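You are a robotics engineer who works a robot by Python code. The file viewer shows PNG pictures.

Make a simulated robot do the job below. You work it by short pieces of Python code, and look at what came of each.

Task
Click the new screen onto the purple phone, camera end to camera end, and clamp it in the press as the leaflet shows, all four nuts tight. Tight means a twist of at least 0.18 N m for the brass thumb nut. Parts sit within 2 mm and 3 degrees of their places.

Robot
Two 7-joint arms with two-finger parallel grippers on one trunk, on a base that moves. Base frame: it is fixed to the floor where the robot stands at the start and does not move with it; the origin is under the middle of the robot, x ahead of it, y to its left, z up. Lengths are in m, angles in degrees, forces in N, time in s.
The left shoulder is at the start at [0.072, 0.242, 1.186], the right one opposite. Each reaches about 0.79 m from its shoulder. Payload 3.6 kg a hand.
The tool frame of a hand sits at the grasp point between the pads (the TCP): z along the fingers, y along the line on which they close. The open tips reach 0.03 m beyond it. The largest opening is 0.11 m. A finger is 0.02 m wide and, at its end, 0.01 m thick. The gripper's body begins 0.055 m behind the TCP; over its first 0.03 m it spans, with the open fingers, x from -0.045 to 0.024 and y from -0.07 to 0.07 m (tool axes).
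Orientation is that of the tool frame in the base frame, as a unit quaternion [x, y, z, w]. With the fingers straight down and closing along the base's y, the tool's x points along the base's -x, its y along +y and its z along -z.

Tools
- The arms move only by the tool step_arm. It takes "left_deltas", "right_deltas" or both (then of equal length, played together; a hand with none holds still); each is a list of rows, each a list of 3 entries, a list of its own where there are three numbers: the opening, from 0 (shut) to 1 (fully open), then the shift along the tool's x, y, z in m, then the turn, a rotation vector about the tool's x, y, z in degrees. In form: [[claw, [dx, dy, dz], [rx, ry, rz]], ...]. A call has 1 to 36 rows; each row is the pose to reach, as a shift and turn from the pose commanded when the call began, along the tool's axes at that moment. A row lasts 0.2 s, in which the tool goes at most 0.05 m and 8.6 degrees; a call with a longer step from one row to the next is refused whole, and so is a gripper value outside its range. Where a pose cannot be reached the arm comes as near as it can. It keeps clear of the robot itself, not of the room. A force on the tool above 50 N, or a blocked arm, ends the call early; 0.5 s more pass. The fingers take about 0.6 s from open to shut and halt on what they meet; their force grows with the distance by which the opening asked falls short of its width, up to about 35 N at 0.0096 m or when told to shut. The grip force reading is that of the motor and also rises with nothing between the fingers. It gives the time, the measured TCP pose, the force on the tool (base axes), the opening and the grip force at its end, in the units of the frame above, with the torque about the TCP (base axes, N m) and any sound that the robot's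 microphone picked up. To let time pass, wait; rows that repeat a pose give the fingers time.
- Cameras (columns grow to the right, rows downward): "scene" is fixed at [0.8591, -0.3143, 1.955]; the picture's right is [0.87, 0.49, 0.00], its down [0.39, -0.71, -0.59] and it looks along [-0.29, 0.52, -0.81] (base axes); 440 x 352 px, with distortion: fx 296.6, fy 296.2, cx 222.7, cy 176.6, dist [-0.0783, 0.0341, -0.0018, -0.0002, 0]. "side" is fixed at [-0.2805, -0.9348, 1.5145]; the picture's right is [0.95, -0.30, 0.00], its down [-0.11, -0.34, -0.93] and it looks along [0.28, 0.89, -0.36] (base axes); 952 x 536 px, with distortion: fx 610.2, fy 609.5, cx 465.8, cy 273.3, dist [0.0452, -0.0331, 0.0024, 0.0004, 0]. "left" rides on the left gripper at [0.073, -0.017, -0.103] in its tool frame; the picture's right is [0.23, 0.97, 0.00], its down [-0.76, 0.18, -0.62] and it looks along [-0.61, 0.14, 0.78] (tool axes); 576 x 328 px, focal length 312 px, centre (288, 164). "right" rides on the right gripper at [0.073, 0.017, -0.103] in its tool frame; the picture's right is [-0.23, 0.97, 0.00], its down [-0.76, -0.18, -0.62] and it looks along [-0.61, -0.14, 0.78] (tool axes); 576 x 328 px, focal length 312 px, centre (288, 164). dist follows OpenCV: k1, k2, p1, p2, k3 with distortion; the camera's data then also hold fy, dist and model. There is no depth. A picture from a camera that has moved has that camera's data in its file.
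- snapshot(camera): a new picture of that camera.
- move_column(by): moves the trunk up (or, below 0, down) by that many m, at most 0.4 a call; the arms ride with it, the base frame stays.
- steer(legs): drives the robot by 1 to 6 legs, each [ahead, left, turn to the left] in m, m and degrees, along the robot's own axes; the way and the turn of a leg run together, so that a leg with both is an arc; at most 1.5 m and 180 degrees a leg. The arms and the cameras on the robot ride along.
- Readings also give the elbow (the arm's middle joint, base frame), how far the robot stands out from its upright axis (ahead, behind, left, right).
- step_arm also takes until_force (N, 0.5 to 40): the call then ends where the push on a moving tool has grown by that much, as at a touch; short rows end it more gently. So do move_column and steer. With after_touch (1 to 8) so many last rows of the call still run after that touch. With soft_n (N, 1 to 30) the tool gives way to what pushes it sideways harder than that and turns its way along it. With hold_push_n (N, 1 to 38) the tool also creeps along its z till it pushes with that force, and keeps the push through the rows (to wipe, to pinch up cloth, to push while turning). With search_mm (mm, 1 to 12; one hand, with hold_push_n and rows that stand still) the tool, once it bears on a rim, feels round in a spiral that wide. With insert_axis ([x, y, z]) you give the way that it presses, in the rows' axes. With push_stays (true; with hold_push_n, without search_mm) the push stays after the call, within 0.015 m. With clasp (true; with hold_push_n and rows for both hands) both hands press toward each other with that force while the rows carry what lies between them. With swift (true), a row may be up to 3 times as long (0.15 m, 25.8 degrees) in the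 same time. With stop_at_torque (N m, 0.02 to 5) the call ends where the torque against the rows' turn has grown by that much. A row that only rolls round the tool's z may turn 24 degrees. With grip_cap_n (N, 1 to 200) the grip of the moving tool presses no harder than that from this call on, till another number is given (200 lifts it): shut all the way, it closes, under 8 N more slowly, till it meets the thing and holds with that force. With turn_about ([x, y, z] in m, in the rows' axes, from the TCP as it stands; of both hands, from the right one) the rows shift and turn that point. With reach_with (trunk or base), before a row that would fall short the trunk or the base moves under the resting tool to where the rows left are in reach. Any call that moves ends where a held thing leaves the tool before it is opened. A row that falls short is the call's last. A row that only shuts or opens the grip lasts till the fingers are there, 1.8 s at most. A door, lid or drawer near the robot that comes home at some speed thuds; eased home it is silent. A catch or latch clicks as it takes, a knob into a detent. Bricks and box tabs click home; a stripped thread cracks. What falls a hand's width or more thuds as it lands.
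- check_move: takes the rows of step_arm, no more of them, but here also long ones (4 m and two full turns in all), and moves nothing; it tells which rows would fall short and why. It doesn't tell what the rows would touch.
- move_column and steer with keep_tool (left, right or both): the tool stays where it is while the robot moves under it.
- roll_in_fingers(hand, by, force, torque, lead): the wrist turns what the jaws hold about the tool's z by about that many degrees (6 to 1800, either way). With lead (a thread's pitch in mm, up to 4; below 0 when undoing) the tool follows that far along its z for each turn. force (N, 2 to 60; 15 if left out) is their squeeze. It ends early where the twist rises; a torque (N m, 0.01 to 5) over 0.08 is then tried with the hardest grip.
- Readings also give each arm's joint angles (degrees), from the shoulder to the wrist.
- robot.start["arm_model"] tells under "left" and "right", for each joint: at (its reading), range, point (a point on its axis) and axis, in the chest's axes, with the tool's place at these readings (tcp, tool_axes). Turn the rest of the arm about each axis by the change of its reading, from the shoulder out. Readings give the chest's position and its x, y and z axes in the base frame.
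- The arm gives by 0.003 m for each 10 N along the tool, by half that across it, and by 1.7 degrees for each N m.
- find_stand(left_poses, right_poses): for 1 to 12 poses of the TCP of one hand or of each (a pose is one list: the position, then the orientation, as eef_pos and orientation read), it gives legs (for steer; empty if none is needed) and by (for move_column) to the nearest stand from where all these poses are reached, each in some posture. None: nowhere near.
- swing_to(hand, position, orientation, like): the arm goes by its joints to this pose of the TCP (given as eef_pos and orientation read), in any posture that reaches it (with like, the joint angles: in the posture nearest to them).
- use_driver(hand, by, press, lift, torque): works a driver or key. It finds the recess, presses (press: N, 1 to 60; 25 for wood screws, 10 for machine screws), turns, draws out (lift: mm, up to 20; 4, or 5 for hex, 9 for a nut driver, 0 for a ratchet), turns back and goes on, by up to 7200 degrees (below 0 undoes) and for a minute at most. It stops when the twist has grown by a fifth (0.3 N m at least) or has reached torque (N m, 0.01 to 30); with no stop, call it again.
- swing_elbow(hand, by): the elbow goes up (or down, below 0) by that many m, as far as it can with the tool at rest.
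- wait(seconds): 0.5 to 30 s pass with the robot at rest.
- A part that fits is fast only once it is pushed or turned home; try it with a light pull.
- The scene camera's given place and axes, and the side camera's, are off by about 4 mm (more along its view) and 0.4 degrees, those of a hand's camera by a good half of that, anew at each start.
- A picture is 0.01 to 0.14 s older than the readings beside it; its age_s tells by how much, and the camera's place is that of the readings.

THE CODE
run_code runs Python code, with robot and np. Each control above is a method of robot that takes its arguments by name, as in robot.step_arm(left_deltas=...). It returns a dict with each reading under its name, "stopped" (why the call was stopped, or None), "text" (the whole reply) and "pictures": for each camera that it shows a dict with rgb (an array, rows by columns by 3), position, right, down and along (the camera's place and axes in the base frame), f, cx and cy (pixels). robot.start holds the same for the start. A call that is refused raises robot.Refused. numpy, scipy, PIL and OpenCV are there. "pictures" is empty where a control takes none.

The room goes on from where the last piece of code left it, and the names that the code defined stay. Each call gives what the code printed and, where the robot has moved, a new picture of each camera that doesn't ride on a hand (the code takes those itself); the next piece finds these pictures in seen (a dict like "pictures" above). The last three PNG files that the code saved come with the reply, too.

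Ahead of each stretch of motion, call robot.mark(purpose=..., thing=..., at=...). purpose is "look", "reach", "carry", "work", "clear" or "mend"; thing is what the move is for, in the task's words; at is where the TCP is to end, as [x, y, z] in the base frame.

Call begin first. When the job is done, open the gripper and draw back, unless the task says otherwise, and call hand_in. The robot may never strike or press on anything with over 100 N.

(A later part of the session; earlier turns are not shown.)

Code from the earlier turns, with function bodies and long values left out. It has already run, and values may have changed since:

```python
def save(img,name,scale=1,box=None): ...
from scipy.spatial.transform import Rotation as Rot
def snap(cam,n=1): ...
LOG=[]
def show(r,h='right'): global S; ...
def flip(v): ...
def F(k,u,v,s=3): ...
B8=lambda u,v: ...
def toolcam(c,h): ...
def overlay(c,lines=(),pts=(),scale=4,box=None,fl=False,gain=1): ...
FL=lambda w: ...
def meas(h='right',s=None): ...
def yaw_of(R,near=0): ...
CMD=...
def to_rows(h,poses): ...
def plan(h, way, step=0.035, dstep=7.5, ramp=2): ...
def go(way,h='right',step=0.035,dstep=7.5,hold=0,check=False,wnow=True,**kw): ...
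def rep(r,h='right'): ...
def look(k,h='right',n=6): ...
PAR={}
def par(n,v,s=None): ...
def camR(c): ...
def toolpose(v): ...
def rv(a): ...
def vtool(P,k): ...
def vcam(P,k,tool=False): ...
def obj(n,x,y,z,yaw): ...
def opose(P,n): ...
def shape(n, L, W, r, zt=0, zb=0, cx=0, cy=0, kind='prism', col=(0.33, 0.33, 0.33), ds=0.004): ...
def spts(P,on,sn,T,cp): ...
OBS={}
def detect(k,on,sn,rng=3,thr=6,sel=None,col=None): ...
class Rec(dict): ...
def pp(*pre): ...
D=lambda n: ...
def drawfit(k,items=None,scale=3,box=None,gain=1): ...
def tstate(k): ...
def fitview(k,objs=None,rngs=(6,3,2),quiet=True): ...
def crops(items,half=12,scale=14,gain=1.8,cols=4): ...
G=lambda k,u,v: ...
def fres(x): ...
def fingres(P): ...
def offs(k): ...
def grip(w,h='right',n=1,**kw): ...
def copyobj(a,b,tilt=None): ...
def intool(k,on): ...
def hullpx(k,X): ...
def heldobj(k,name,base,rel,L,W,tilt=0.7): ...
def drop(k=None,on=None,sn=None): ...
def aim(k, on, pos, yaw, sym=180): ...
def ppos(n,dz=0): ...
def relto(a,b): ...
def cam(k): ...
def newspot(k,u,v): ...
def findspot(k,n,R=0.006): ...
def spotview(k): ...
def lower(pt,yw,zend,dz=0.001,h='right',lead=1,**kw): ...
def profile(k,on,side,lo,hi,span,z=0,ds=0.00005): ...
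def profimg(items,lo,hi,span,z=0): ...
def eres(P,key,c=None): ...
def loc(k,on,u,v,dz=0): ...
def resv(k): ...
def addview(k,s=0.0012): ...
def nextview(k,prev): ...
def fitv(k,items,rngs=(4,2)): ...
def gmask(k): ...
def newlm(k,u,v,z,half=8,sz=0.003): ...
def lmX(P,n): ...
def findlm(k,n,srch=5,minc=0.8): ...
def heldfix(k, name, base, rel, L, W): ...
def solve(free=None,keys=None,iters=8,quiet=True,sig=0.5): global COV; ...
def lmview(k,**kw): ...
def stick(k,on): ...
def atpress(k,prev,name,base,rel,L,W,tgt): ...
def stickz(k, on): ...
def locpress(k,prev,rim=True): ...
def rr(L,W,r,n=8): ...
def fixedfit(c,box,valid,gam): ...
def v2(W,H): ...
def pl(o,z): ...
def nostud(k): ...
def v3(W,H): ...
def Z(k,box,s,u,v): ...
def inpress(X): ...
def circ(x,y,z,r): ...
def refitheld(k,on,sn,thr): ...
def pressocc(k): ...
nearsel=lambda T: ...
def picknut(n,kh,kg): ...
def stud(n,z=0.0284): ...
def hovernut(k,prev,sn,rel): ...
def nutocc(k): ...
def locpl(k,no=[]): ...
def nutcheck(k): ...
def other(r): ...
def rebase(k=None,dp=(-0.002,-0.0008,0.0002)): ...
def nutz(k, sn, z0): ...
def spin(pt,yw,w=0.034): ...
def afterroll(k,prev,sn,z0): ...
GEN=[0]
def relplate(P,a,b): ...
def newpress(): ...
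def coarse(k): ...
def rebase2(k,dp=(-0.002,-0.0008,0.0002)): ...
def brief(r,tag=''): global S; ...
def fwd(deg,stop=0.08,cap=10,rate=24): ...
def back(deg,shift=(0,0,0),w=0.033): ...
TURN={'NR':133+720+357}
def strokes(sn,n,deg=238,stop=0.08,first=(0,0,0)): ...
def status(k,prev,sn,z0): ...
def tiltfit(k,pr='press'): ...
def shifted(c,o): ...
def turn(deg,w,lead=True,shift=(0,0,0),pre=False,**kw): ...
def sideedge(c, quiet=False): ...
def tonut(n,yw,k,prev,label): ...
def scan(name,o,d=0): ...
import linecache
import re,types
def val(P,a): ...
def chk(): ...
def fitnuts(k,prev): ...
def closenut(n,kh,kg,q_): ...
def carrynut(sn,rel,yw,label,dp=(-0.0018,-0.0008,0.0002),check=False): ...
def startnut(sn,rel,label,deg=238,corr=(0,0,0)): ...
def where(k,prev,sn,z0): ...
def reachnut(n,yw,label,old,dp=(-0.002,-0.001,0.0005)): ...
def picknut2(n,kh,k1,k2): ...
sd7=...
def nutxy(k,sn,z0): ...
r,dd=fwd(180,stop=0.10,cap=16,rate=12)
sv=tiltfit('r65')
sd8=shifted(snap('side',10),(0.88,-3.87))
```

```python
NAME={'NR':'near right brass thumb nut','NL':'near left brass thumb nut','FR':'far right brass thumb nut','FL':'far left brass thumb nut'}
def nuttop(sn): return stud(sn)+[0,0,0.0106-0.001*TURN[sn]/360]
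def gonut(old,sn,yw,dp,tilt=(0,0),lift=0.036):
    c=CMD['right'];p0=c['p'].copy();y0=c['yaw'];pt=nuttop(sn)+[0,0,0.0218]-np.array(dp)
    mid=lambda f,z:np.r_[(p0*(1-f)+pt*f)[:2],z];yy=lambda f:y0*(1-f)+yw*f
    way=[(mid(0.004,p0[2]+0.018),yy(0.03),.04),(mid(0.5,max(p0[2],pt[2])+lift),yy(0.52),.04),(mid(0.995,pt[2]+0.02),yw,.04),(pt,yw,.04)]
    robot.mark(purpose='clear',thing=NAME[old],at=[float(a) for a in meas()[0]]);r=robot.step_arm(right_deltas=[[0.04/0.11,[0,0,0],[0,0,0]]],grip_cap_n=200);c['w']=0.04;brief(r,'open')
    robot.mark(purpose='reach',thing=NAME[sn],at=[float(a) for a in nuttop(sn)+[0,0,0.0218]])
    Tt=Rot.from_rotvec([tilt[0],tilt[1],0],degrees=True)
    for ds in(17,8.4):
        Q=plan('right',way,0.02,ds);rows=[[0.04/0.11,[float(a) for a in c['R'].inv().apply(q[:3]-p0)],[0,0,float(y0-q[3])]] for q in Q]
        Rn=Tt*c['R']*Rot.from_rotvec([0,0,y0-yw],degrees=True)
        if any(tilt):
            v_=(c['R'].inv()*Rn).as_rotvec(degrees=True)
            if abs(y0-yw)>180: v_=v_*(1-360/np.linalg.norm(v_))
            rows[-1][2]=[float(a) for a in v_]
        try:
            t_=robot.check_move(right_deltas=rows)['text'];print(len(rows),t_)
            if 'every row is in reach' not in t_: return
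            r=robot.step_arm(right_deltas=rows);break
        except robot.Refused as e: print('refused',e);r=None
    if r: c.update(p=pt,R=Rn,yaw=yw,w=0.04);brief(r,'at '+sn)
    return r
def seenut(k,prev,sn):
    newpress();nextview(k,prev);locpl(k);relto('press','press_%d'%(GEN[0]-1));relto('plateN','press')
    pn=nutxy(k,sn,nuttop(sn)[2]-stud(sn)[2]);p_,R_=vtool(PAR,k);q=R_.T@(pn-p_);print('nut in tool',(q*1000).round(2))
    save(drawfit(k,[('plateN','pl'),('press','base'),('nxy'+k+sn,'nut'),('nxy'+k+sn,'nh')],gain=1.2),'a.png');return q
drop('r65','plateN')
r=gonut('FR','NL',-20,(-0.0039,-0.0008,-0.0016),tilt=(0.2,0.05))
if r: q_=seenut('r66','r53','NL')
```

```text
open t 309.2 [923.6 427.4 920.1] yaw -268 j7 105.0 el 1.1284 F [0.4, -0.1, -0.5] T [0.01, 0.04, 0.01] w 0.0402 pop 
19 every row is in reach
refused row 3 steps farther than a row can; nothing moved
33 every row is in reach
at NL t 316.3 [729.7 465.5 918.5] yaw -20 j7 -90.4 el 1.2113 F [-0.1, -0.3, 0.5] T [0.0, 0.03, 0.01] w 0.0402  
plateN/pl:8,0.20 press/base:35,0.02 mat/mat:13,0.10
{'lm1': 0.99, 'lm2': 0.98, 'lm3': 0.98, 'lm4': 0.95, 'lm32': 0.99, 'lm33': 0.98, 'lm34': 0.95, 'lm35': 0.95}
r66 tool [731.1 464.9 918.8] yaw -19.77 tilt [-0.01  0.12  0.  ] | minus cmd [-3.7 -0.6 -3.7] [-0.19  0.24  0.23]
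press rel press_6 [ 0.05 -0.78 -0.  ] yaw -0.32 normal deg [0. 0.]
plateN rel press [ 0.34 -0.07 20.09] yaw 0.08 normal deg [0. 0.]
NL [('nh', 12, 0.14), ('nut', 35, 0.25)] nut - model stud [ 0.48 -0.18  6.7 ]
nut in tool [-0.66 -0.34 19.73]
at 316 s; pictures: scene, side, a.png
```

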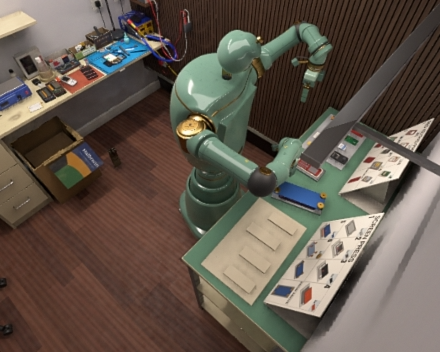

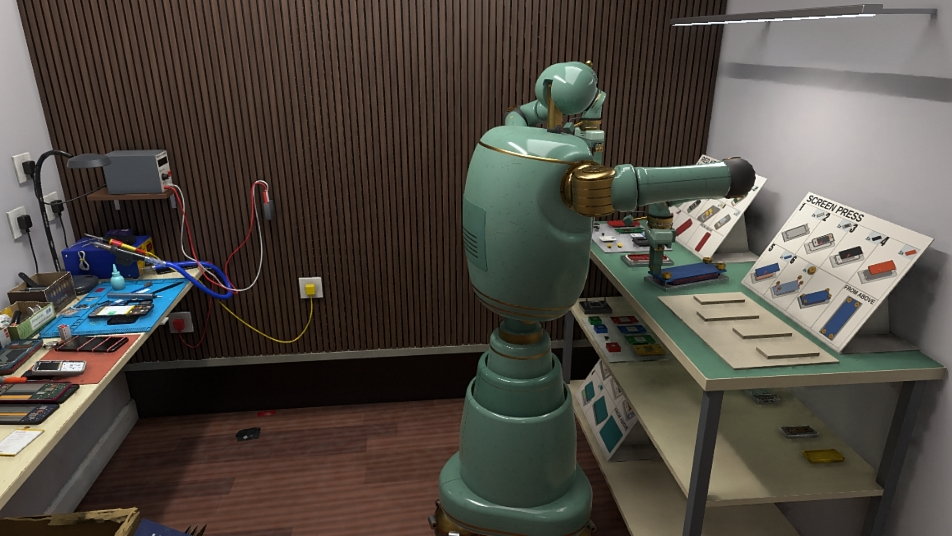

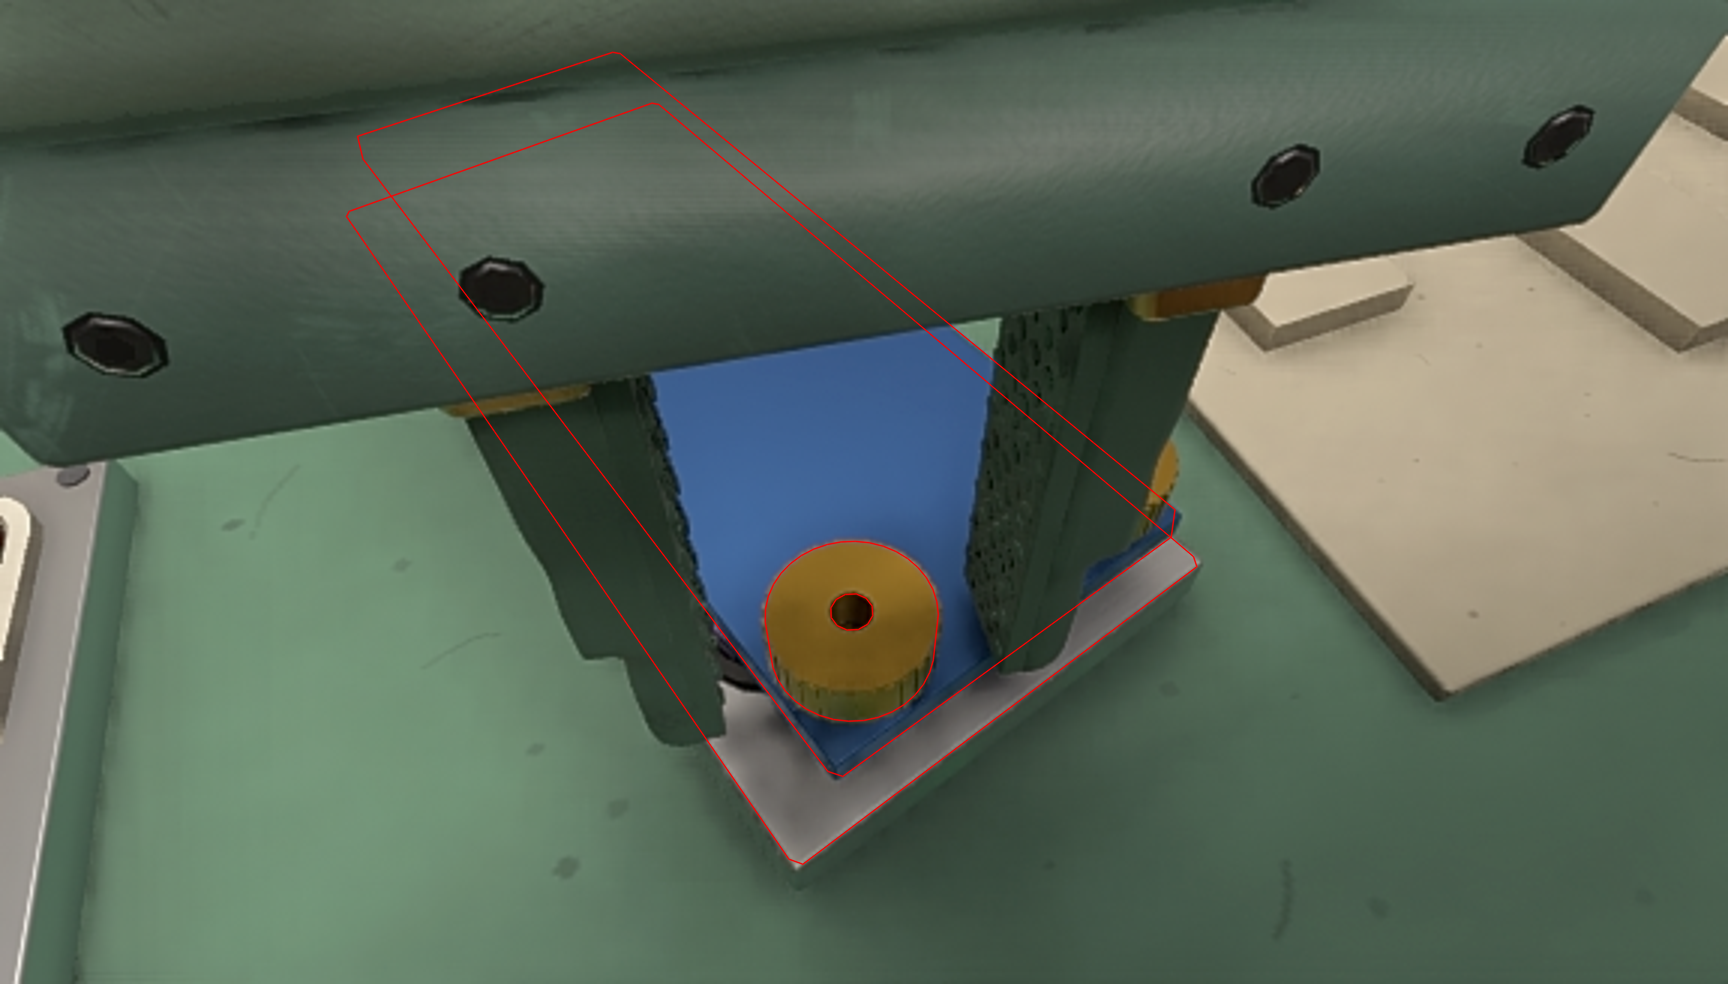

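```python
pp('d.')
print({n:round((PAR[n]-PAR['press.z'])*1000,2) for n in PAR if n.endswith('.z') and n.startswith(('phone','screen','pad','plate','mat','n1','n4'))})
for i in (14,15,16,17,22,23,24,29,30,31): print(LOG[i][2]['t'],LOG[i][2]['right_eef_pos'],LOG[i][2]['right_force'],LOG[i][2].get('heard'),LOG[i][2]['stopped'])
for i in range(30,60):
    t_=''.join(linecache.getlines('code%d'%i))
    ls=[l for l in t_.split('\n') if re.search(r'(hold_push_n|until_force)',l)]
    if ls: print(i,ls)
a_=robot.snapshot(camera='right');print(a_.keys())
print([robot.snapshot(camera='right').get('right_torque') for i in range(4)])
```

```text
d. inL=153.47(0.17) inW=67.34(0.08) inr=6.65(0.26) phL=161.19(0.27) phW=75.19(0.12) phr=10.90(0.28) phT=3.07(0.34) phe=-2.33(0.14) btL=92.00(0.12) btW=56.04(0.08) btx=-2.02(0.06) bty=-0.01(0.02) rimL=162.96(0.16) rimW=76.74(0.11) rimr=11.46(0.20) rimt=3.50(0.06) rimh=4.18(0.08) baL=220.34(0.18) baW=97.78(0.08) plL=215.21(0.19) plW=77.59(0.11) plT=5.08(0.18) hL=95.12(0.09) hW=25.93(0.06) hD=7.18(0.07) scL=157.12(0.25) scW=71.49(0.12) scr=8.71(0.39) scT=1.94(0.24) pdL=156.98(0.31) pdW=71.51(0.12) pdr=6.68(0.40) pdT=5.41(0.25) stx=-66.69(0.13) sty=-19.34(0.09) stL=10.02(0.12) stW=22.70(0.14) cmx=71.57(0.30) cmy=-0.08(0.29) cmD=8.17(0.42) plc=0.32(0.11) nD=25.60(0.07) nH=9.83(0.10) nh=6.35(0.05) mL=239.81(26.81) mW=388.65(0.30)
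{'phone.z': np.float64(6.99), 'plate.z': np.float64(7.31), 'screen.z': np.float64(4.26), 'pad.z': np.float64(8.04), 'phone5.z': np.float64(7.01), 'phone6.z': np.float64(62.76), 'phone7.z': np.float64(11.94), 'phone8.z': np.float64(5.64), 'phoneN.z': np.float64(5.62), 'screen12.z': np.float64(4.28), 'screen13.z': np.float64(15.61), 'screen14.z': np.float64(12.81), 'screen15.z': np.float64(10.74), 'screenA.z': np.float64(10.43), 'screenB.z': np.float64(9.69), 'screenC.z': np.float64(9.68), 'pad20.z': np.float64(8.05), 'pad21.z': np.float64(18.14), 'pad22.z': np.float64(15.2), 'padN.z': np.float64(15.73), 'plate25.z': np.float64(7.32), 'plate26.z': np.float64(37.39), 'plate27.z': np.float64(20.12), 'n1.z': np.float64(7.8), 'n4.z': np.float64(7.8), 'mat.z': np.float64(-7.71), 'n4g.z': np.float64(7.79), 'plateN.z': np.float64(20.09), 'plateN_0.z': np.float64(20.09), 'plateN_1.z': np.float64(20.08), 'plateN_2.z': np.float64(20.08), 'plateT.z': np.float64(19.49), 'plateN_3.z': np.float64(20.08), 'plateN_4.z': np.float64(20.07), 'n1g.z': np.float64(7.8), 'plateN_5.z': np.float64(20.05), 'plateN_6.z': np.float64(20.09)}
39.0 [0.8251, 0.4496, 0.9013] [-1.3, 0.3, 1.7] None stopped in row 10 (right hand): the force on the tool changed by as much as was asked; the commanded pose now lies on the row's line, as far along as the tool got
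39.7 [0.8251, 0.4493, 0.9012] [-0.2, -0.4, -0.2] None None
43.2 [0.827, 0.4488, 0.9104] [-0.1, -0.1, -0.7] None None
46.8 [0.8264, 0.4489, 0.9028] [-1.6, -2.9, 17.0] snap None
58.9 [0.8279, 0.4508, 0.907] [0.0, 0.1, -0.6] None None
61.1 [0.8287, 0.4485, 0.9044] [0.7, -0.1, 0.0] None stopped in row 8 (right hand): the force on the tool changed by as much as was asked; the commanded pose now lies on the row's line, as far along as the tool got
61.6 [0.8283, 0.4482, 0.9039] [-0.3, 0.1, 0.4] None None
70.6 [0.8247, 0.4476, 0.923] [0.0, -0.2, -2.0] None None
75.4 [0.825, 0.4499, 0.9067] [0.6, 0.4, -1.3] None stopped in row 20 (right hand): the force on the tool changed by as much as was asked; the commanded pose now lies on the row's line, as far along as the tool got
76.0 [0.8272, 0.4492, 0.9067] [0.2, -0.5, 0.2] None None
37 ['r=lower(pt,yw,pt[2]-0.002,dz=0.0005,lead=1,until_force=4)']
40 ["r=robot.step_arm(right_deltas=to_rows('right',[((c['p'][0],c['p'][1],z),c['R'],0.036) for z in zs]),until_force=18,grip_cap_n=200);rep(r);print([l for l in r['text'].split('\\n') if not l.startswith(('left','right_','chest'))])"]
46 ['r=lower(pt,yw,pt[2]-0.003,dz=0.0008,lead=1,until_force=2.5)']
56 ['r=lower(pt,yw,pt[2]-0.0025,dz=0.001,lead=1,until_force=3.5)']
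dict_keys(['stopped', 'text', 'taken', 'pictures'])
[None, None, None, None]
at 316 s; pictures: none, as the robot has not moved
```

```python
HEARD=[(309.2,'FR','pop',dict(TURN))]
def twist(sn,deg,q=None,stop=0.10,cap=16,rate=16,close=True):
    c=CMD['right'];n=int(np.ceil(abs(deg)/rate));sh=np.zeros(3) if q is None else np.array(q)
    L_=lambda v:[float(a) for a in v]
    rows=([[0.033/0.11,L_(sh),[0,0,0]]] if q is not None else [])+([[0,L_(sh),[0,0,0]]] if close else [])+[[0,L_(sh+[0,0,0.001*deg*(i+1)/n/360]),[0,0,deg*(i+1)/n]] for i in range(n)]
    r=robot.step_arm(right_deltas=rows,stop_at_torque=stop,grip_cap_n=cap)
    if r['stopped']:
        y=yaw_of(Rot.from_quat(r['right_orientation']),c['yaw']-deg/2);deg=c['yaw']-y
    c.update(p=c['p']+c['R'].apply(sh+[0,0,0.001*deg/360]),R=c['R']*Rot.from_rotvec([0,0,deg],degrees=True),yaw=c['yaw']-deg,w=0)
    TURN[sn]+=deg;brief(r,'%s %+.0f -> %.2f turns'%(sn,deg,TURN[sn]/360))
    if r.get('heard'): HEARD.append((r['t'],sn,r['heard'],dict(TURN)))
    return r
def corr(q_): return np.r_[q_[:2]*0.6,(q_[2]-0.0215)*0.7]
robot.mark(purpose='work',thing=NAME['NL'],at=[float(a) for a in nuttop('NL')+[0,0,0.021]])
r=twist('NL',110,corr(q_))
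if not r['stopped']: r=twist('NL',110,close=False)
other(r)
sd9=shifted(snap('side',10),(0.88,-3.87));save(np.vstack([overlay(q,scale=12,box=(640,252,735,295),gain=1.3) for q in(sd7,sd9)]),'b.png')
z=where('r67','r56','NL',0.006);sv=tiltfit('r67')
```

```text
NL +110 -> 4.21 turns t 320.0 [729.3 464.3 917.9] yaw -130 j7 11.6 el 1.1522 F [1.0, 1.0, 2.0] T [0.0, 0.02, 0.03] w 0.0235  
NL +54 -> 4.36 turns t 321.3 [729.8 464.1 917.6] yaw -184 j7 59.7 el 1.1186 F [-1.1, -0.1, 0.4] T [-0.04, 0.03, -0.01] w 0.024 snap stopped in row 5 (right hand): the torque grew by the amount asked; the commanded pose is now the measured one
['t: 321.3', "right joints allow a turn about the tool's z of: [130.0, -250.0]", 'heard: snap', 'stopped in row 5 (right hand): the torque grew by the amount asked; the commanded pose is now the measured one']
plateN/pl:14,0.15 press/base:17,0.14 mat/mat:10,0.03
{'lm2': 0.98, 'lm3': 0.98, 'lm15': 0.9}
r67 tool [731.7 464.1 919.8] yaw -184.46 tilt [-0.16  0.09  0.  ] | minus cmd [-3.4 -1.1 -3.5] [-0.34  0.21  0.01]
tcp - stud top [ 0.58 -0.28 27.42]
NL nut top over stud top 7.01 rest px [0.33 0.01 0.03]
press/base:17,0.12 mat/mat:10,0.05 plateT/pl:14,0.05
plateT rel press [ 0.2   0.24 20.35] yaw 0.11 normal deg [-0.78  0.81]
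{'FL': 21.27, 'FR': 22.01, 'NL': 18.7, 'NR': 19.43}
at 321 s; pictures: scene, side, b.png, a.png
```

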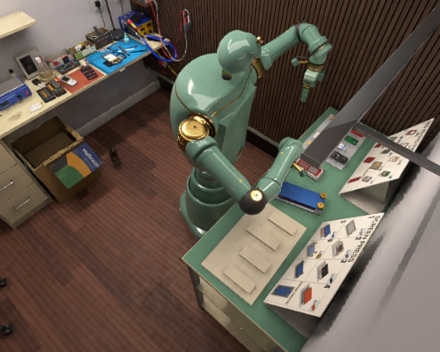

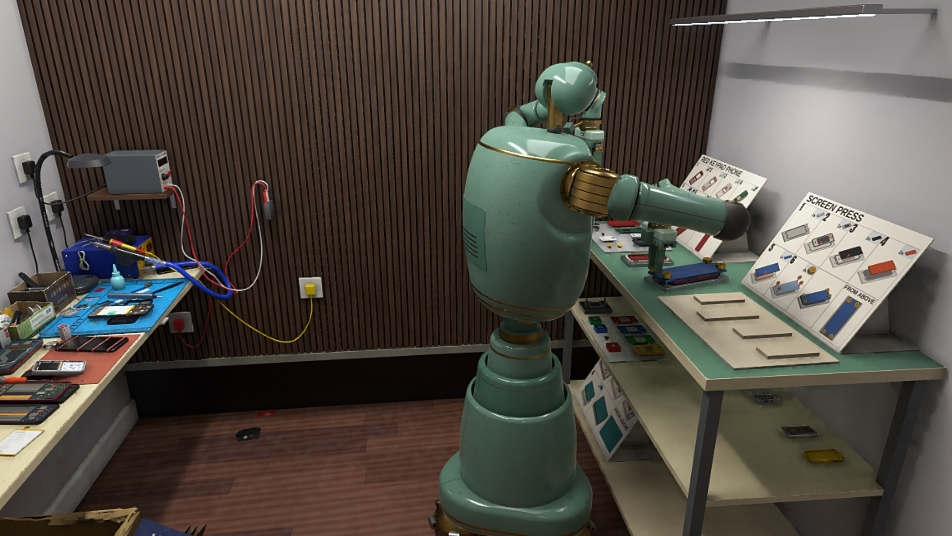

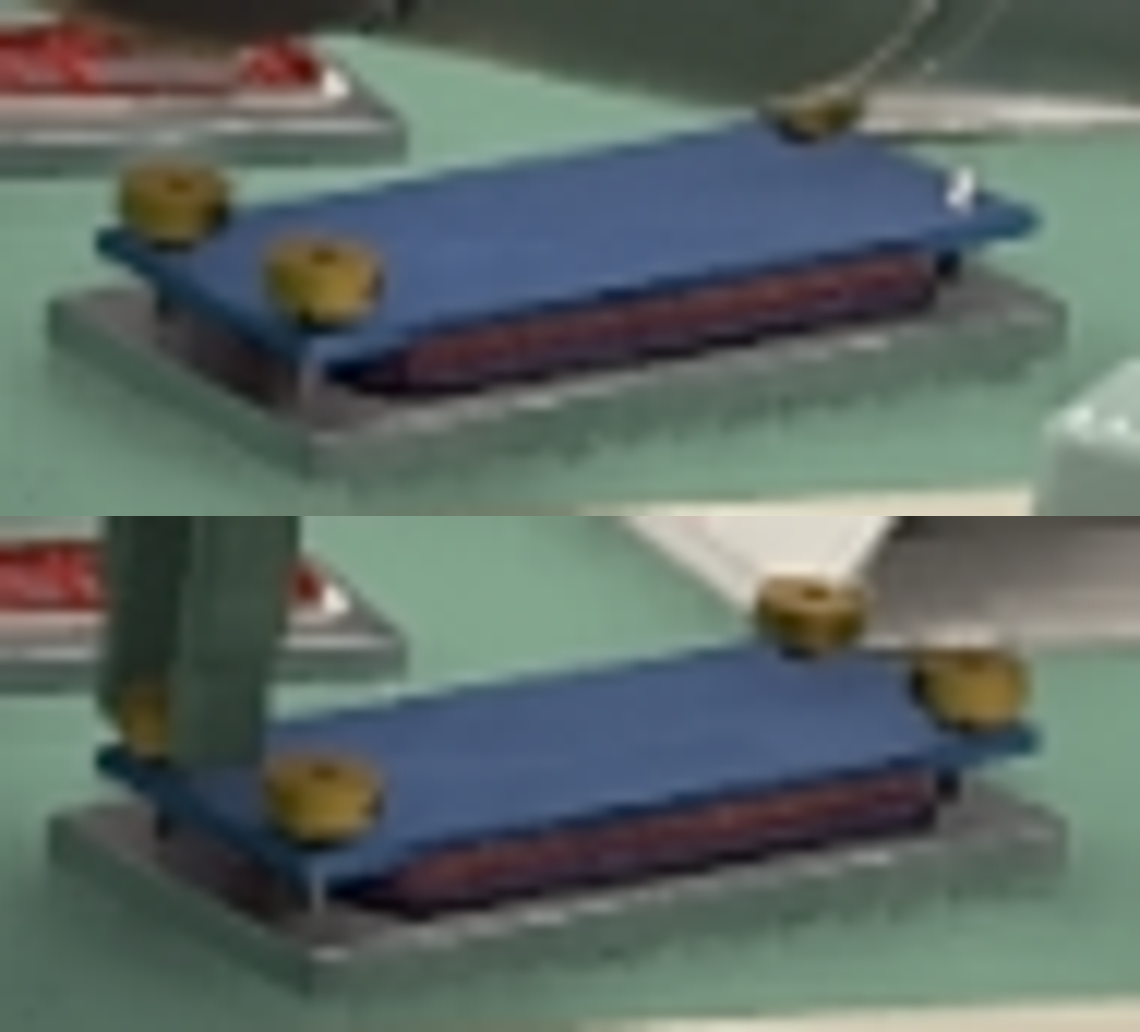

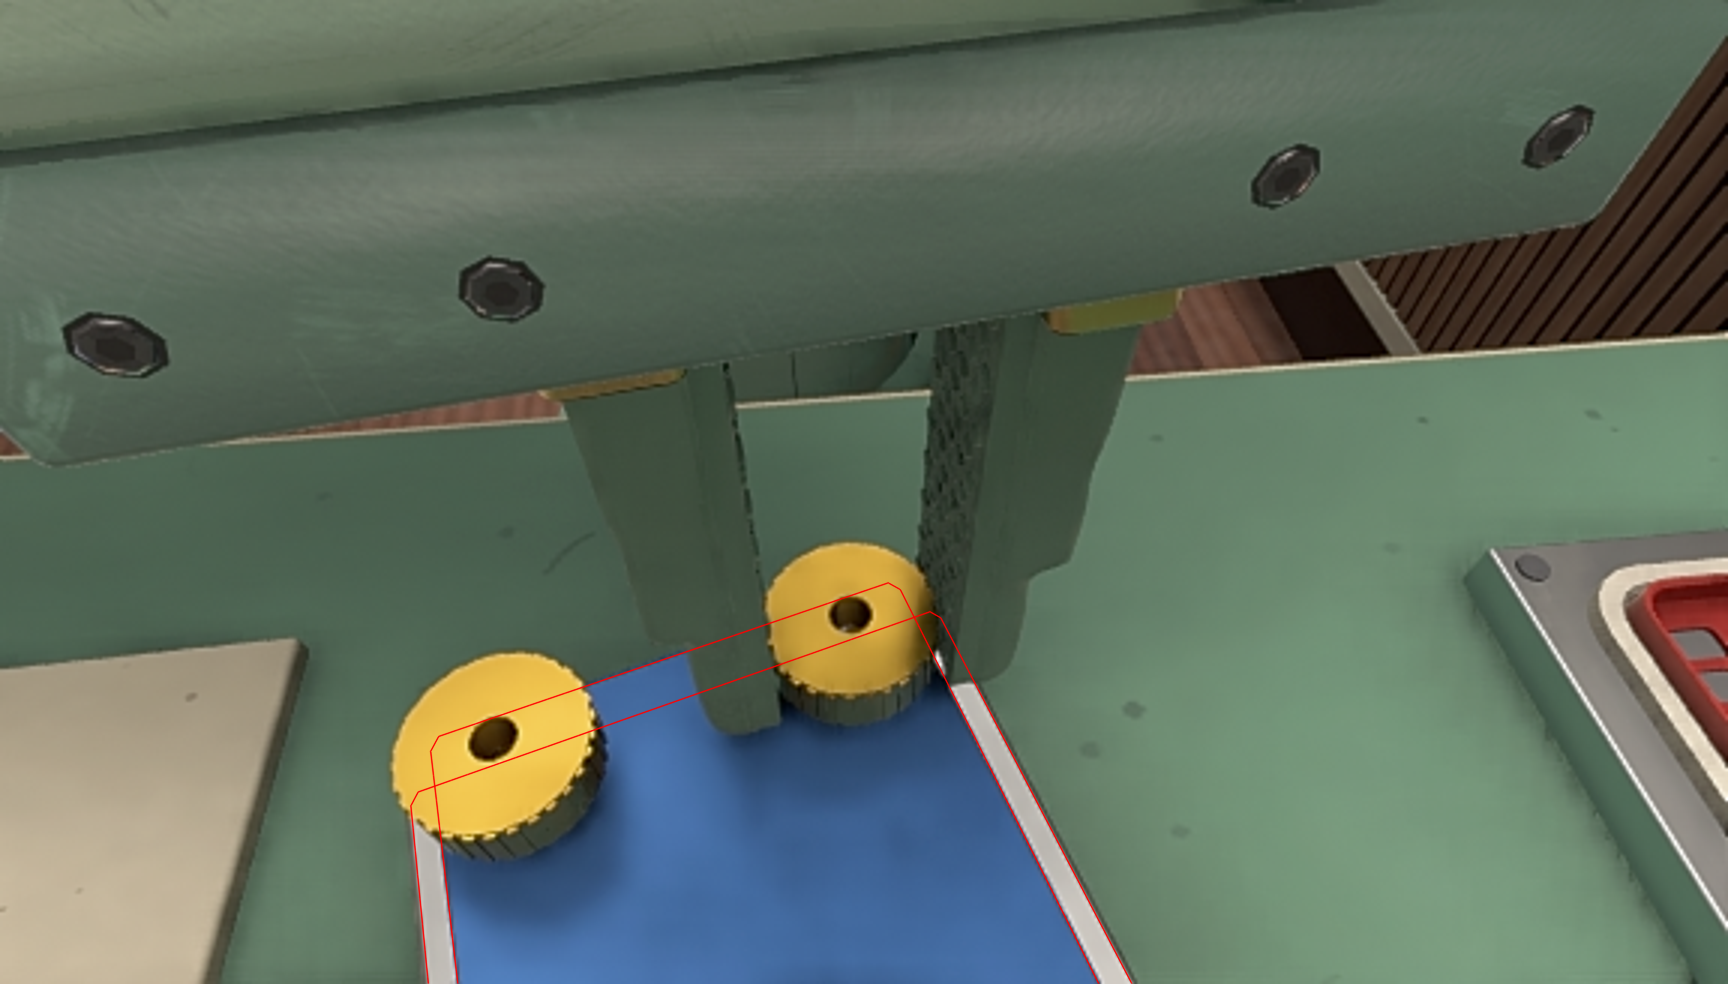

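```python
r=twist('NL',30,stop=0.25,cap=24,rate=6,close=False);print(r['right_grip_force'])
```

```text
NL +2 -> 4.36 turns t 322.2 [730.8 464.6 918.7] yaw -187 j7 61.5 el 1.1176 F [-0.4, 1.6, 1.1] T [-0.01, -0.02, -0.02] w 0.024  stopped in row 2 (right hand): the torque grew by the amount asked; the commanded pose is now the measured one
21.2
at 322 s; pictures: scene, side
```

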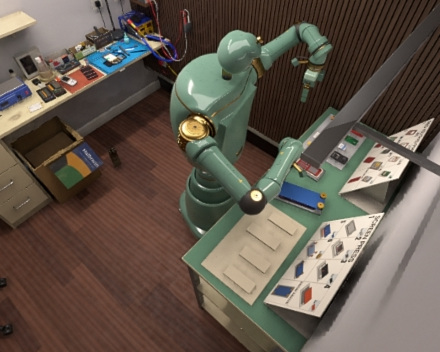

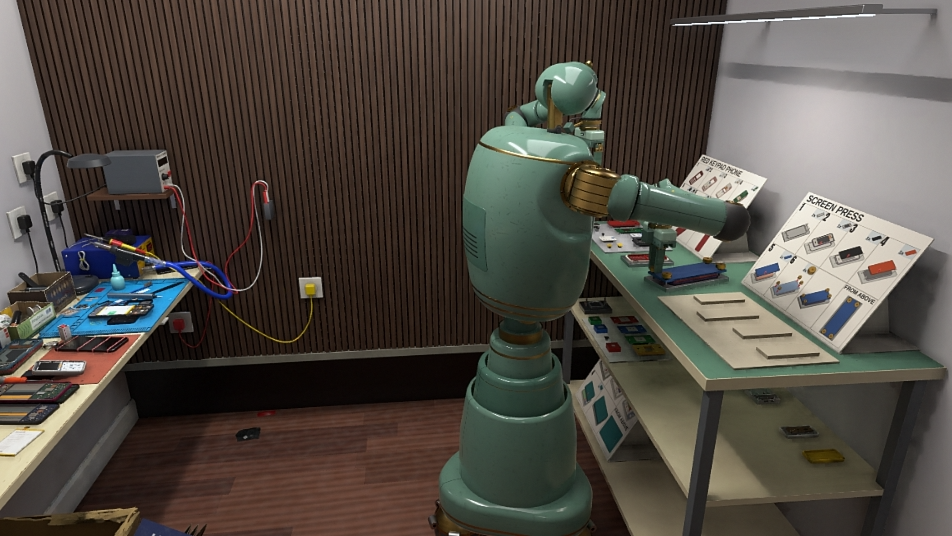

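```python
q_=seenut('r68','r67','NL')
save(np.hstack([overlay(cam(q),scale=6,box=(230,60,350,160),fl=True,gain=1.1) for q in('r67','r68')]),'b.png')
relto('press_%d'%(GEN[0]-1),'press_%d'%(GEN[0]-2))
```

```text
plateN/pl:13,0.08 press/base:18,0.08 mat/mat:10,0.07
{'lm2': 0.98, 'lm3': 0.98, 'lm15': 0.91}
r68 tool [732.6 463.7 920. ] yaw -186.54 tilt [-0.1   0.15  0.  ] | minus cmd [-2.5 -1.6 -3.3] [-0.28  0.27  0.12]
press rel press_7 [-0.14  0.01 -0.  ] yaw 0.29 normal deg [0. 0.]
plateN rel press [ 0.32 -0.03 20.06] yaw 0.04 normal deg [0. 0.]
NL [('nh', 12, 0.33), ('nut', 15, 0.23)] nut - model stud [0.02 0.15 6.24]
nut in tool [-1.69 -0.27 21.39]
press_7 rel press_6 [ 0.05 -0.9  -0.  ] yaw -0.34 normal deg [0. 0.]
at 322 s; pictures: a.png, b.png
```

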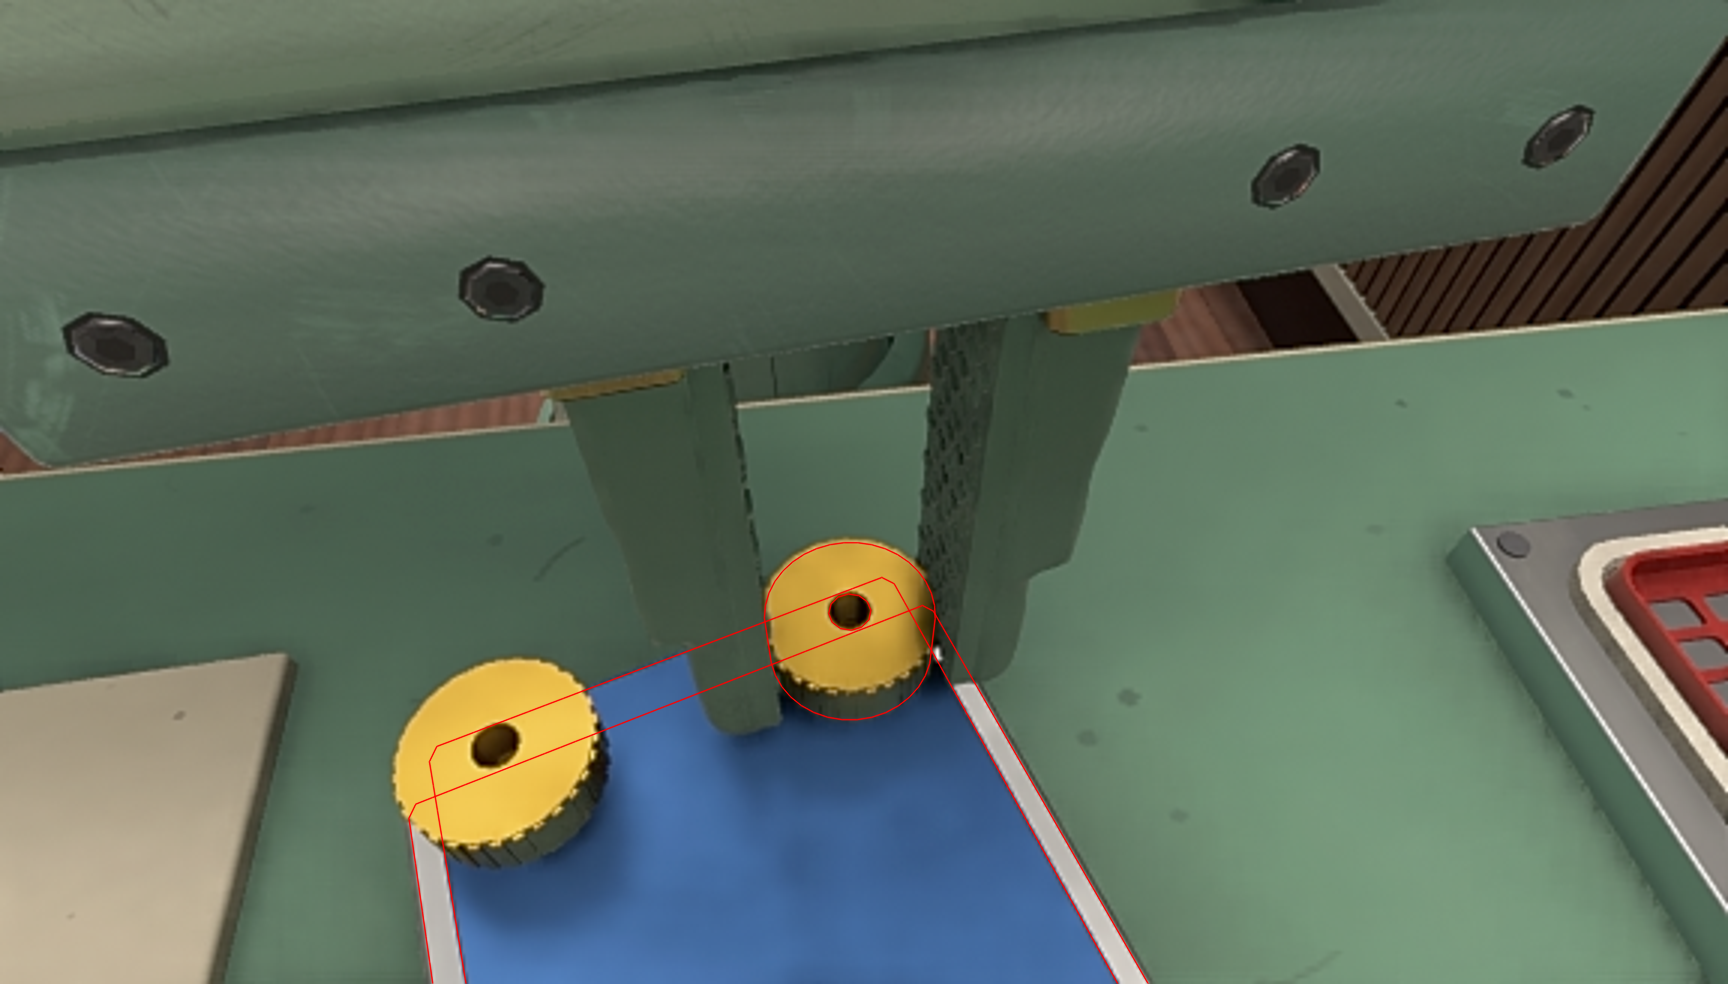

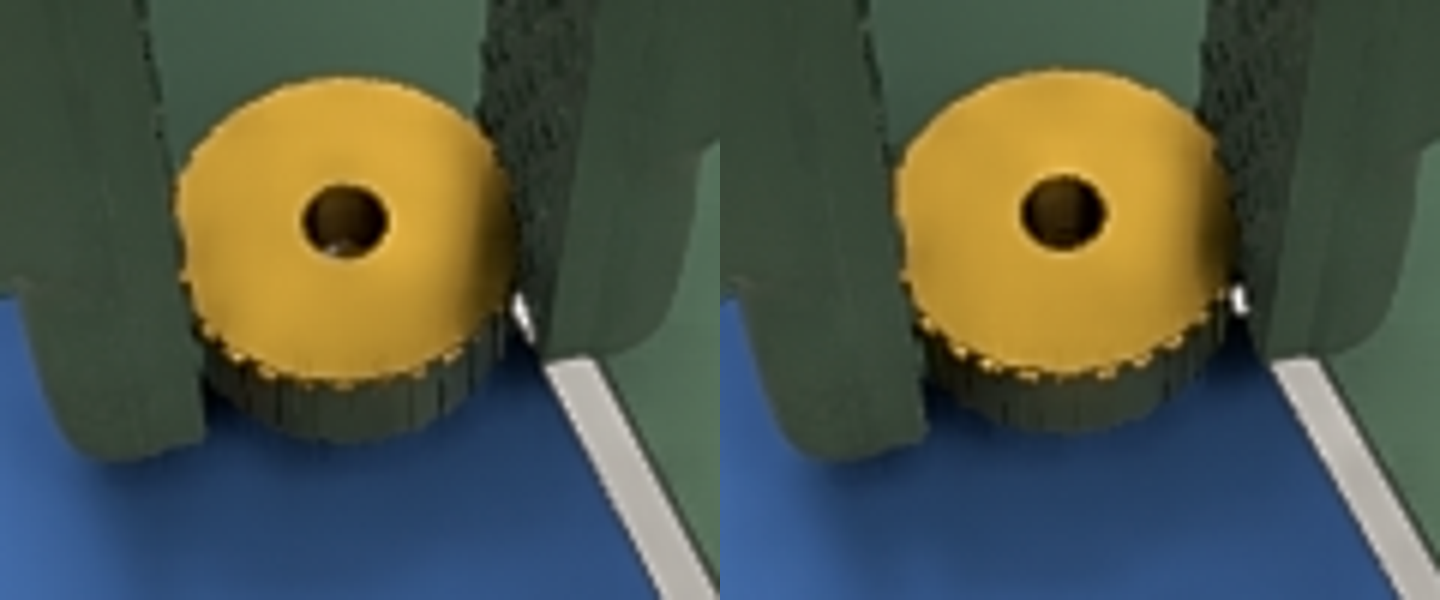

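```python
r=twist('NL',1.0,stop=0.45,cap=24,rate=0.5,close=False);print(r['right_grip_force'])
```

```text
NL +1 -> 4.37 turns t 322.9 [730.8 464.6 918.7] yaw -187 j7 61.9 el 1.1184 F [0.2, -1.4, 0.9] T [-0.04, 0.02, 0.27] w 0.024  
21.1
at 323 s; pictures: scene, side
```

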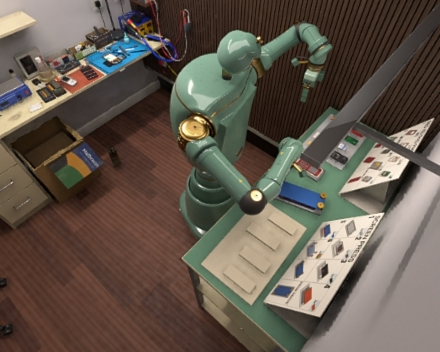

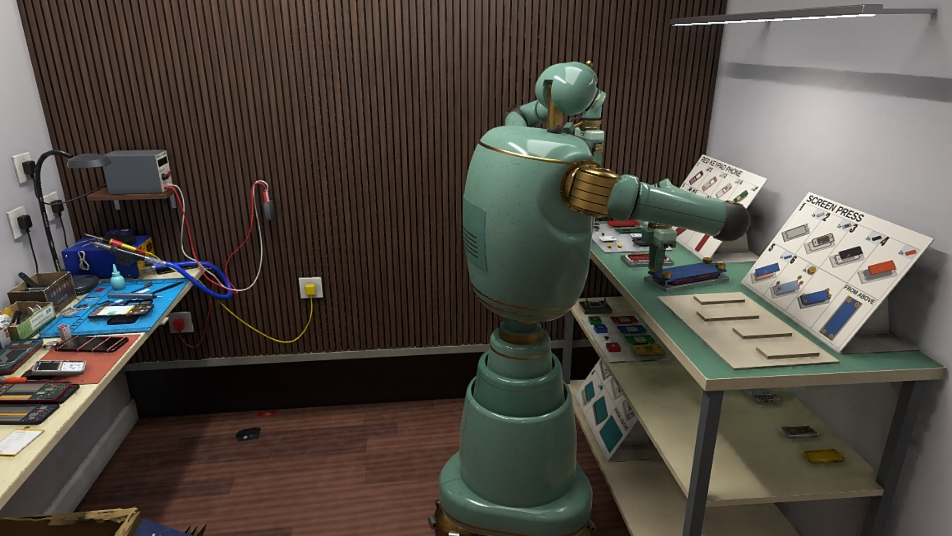

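```python
TQ={'NL':[0.27]}
r=gonut('NL','NR',-20,(-0.0027,-0.0013,-0.0033),lift=0.024)
if r:
    q_=seenut('r69','r66','NR')
    if np.linalg.norm(q_[:2])<0.003:
        robot.mark(purpose='work',thing=NAME['NR'],at=[float(a) for a in nuttop('NR')+[0,0,0.021]])
        r=twist('NR',238,corr(q_),stop=0.12,cap=16,rate=14)
```

```text
open t 323.5 [731.  464.6 918.9] yaw -188 j7 62.3 el 1.1184 F [-0.3, 0.4, 0.3] T [-0.01, 0.01, 0.03] w 0.0404  
14 every row is in reach
refused row 3 steps farther than a row can; nothing moved
24 every row is in reach
at NR t 328.7 [733.8 413.1 920.3] yaw -20 j7 -95.1 el 1.2113 F [-0.3, -0.4, 1.0] T [0.0, 0.02, 0.0] w 0.0404  
plateN/pl:55,0.07 press/base:61,0.12 mat/mat:18,0.20
{'lm0': 0.98, 'lm34': 0.92}
r69 tool [734.4 413.5 921.1] yaw -19.94 tilt [-0.17  0.22  0.  ] | minus cmd [-3.2  0.  -3.1] [-0.35  0.34  0.06]
press rel press_8 [-1.09  0.52 -0.  ] yaw 0.11 normal deg [0. 0.]
plateN rel press [ 0.34  0.08 20.03] yaw -0.03 normal deg [0. 0.]
NR [('nh', 10, 0.24), ('nut', 32, 0.2)] nut - model stud [ 0.4  -0.03  6.64]
nut in tool [-1.38 -0.53 22.02]
NR +208 -> 4.53 turns t 334.3 [734.7 411.8 919.2] yaw -228 j7 93.0 el 1.0955 F [-0.7, -0.2, 2.1] T [0.0, -0.03, -0.07] w 0.0235 pop stopped in row 18 (right hand): the torque grew by the amount asked; the commanded pose is now the measured one
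at 334 s; pictures: scene, side, a.png
```

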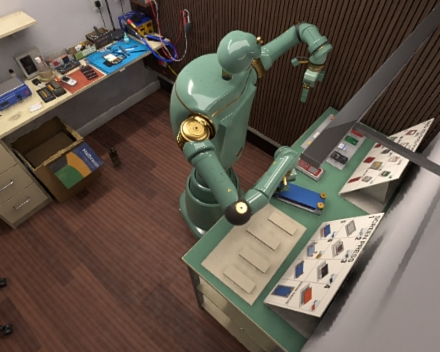

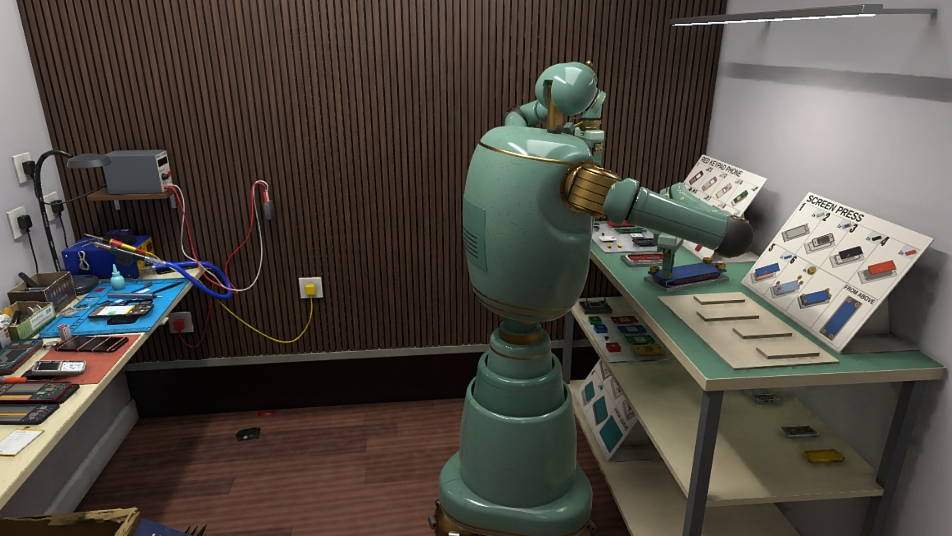

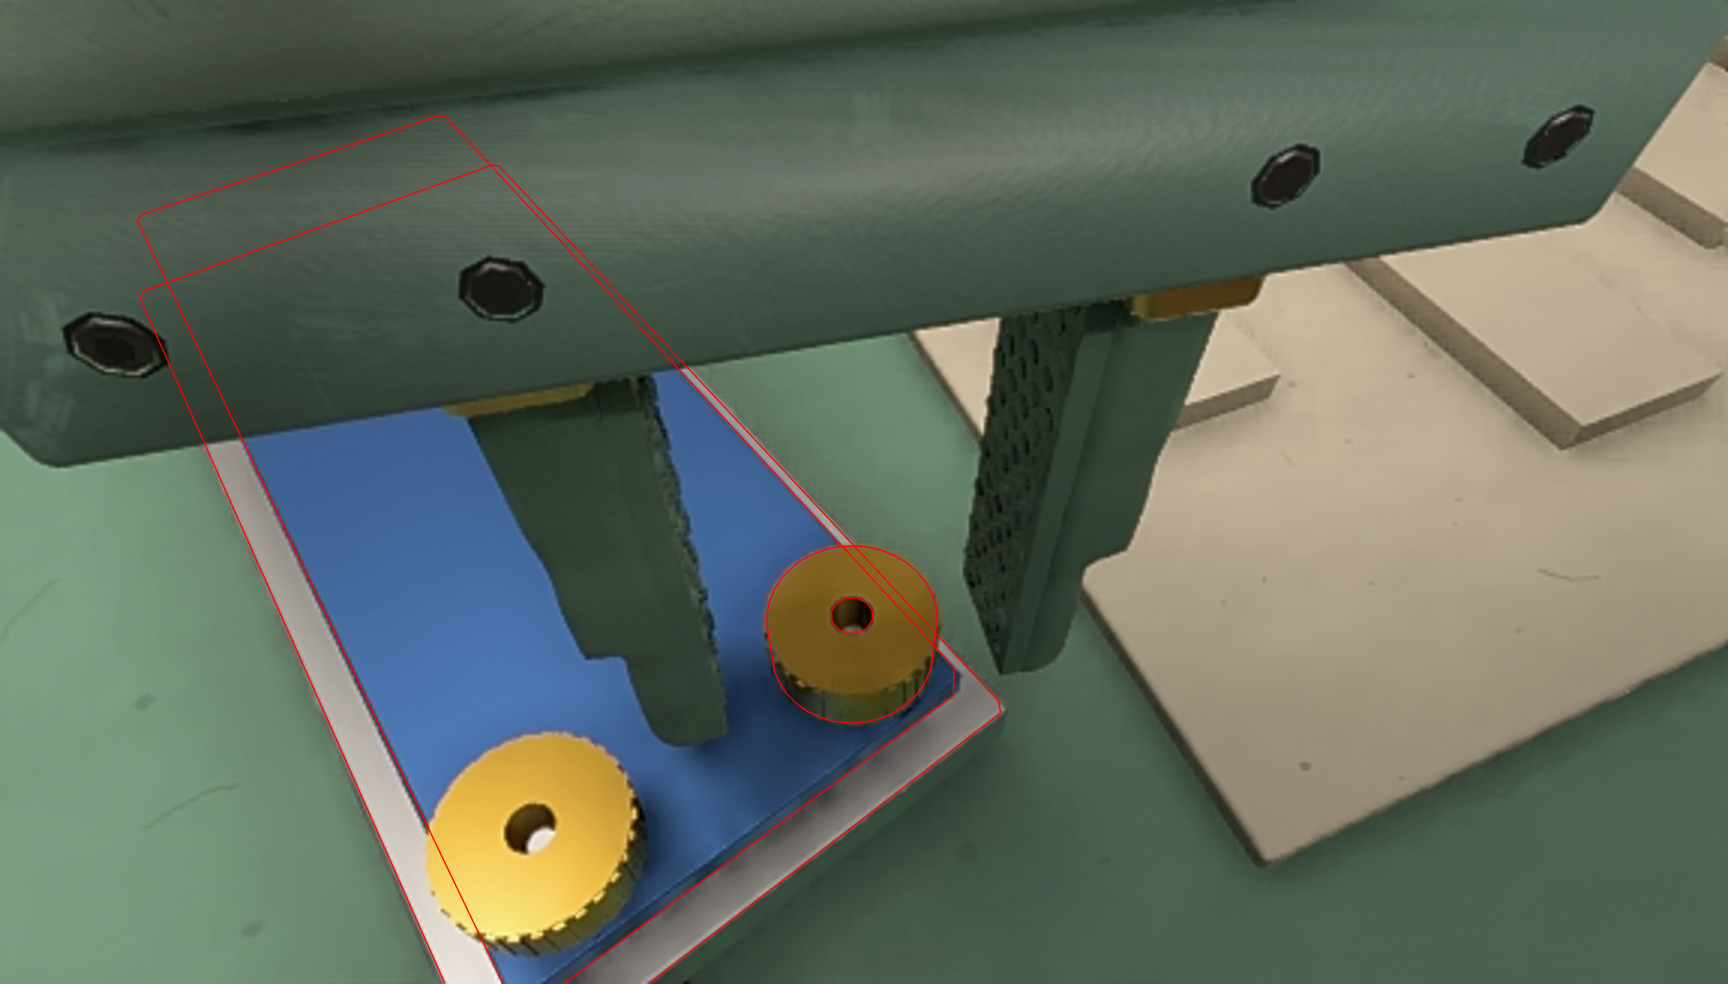

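```python
def torque_up(sn,goal=0.24,first=1.5):
    st=first
    for i in range(8):
        r=twist(sn,st,stop=0.45,cap=24,rate=1.0,close=False);t_=r['right_torque'][2]
        if t_>=goal or r['stopped']: break
        st=float(np.clip((0.3-t_)/0.15,0.5,2.0))*(1+0.5*i)
    TQ.setdefault(sn,[]).append(t_);return r
r=torque_up('NR')
sd10=shifted(snap('side',10),(0.88,-3.87));save(np.vstack([overlay(q,scale=12,box=(640,252,735,295),gain=1.3) for q in(sd9,sd10)]),'b.png')
q_=seenut('r70','r68','NR');nutxy('r70','NL',0.0062)
```

```text
NR +2 -> 4.54 turns t 334.9 [734.7 411.8 919.2] yaw -228 j7 93.8 el 1.0946 F [-2.5, -0.6, 1.5] T [0.0, -0.07, 0.11] w 0.0233  
NR +1 -> 4.54 turns t 335.6 [734.7 411.8 919.2] yaw -230 j7 95.0 el 1.0988 F [-2.4, -1.2, 0.8] T [0.03, -0.01, 0.11] w 0.0233  
NR +2 -> 4.55 turns t 336.2 [734.7 411.8 919.2] yaw -232 j7 96.7 el 1.0941 F [-2.4, -0.7, 0.9] T [0.01, -0.03, 0.14] w 0.0233  
NR +2 -> 4.55 turns t 336.9 [734.7 411.8 919.2] yaw -234 j7 98.2 el 1.0935 F [-2.9, 0.2, 0.2] T [0.15, -0.09, 0.16] w 0.0233 snap 
NR +2 -> 4.56 turns t 337.8 [734.8 411.8 919.2] yaw -236 j7 100.3 el 1.0907 F [-1.2, -0.8, -0.2] T [-0.04, 0.06, 0.18] w 0.0233 pop 
NR +2 -> 4.56 turns t 338.5 [734.8 411.7 919.2] yaw -238 j7 102.2 el 1.0896 F [-1.3, 0.5, 1.9] T [-0.01, -0.06, 0.17] w 0.0233  
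NR +3 -> 4.57 turns t 339.5 [734.8 411.7 919.2] yaw -242 j7 104.8 el 1.086 F [-1.1, 0.7, 0.3] T [-0.02, -0.06, 0.17] w 0.0236  
NR +3 -> 4.58 turns t 340.5 [734.9 411.5 919.1] yaw -245 j7 107.6 el 1.0846 F [-0.9, -2.7, 1.2] T [-0.03, -0.02, 0.33] w 0.0238  
plateN/pl:65,0.12 press/base:32,0.06 mat/mat:1,0.03
{'lm1': 0.98, 'lm4': 0.93, 'lm32': 0.99}
r70 tool [735.3 411.7 920.1] yaw -244.85 tilt [-0.32  0.33 -0.  ] | minus cmd [-2.9 -1.2 -3.1] [-0.5   0.45  0.72]
press rel press_9 [-0.02 -0.52  0.  ] yaw -0.05 normal deg [0. 0.]
plateN rel press [ 0.34 -0.02 20.04] yaw -0.00 normal deg [0. 0.]
NR [('nh', 8, 0.2), ('nut', 12, 0.15)] nut - model stud [-0.01  0.39  6.02]
nut in tool [-0.91 -0.23 21.64]
NL [('nh', 12, 0.15), ('nut', 8, 0.5)] nut - model stud [-0.15  0.85  6.2 ]
at 340 s; pictures: scene, side, b.png, a.png
```

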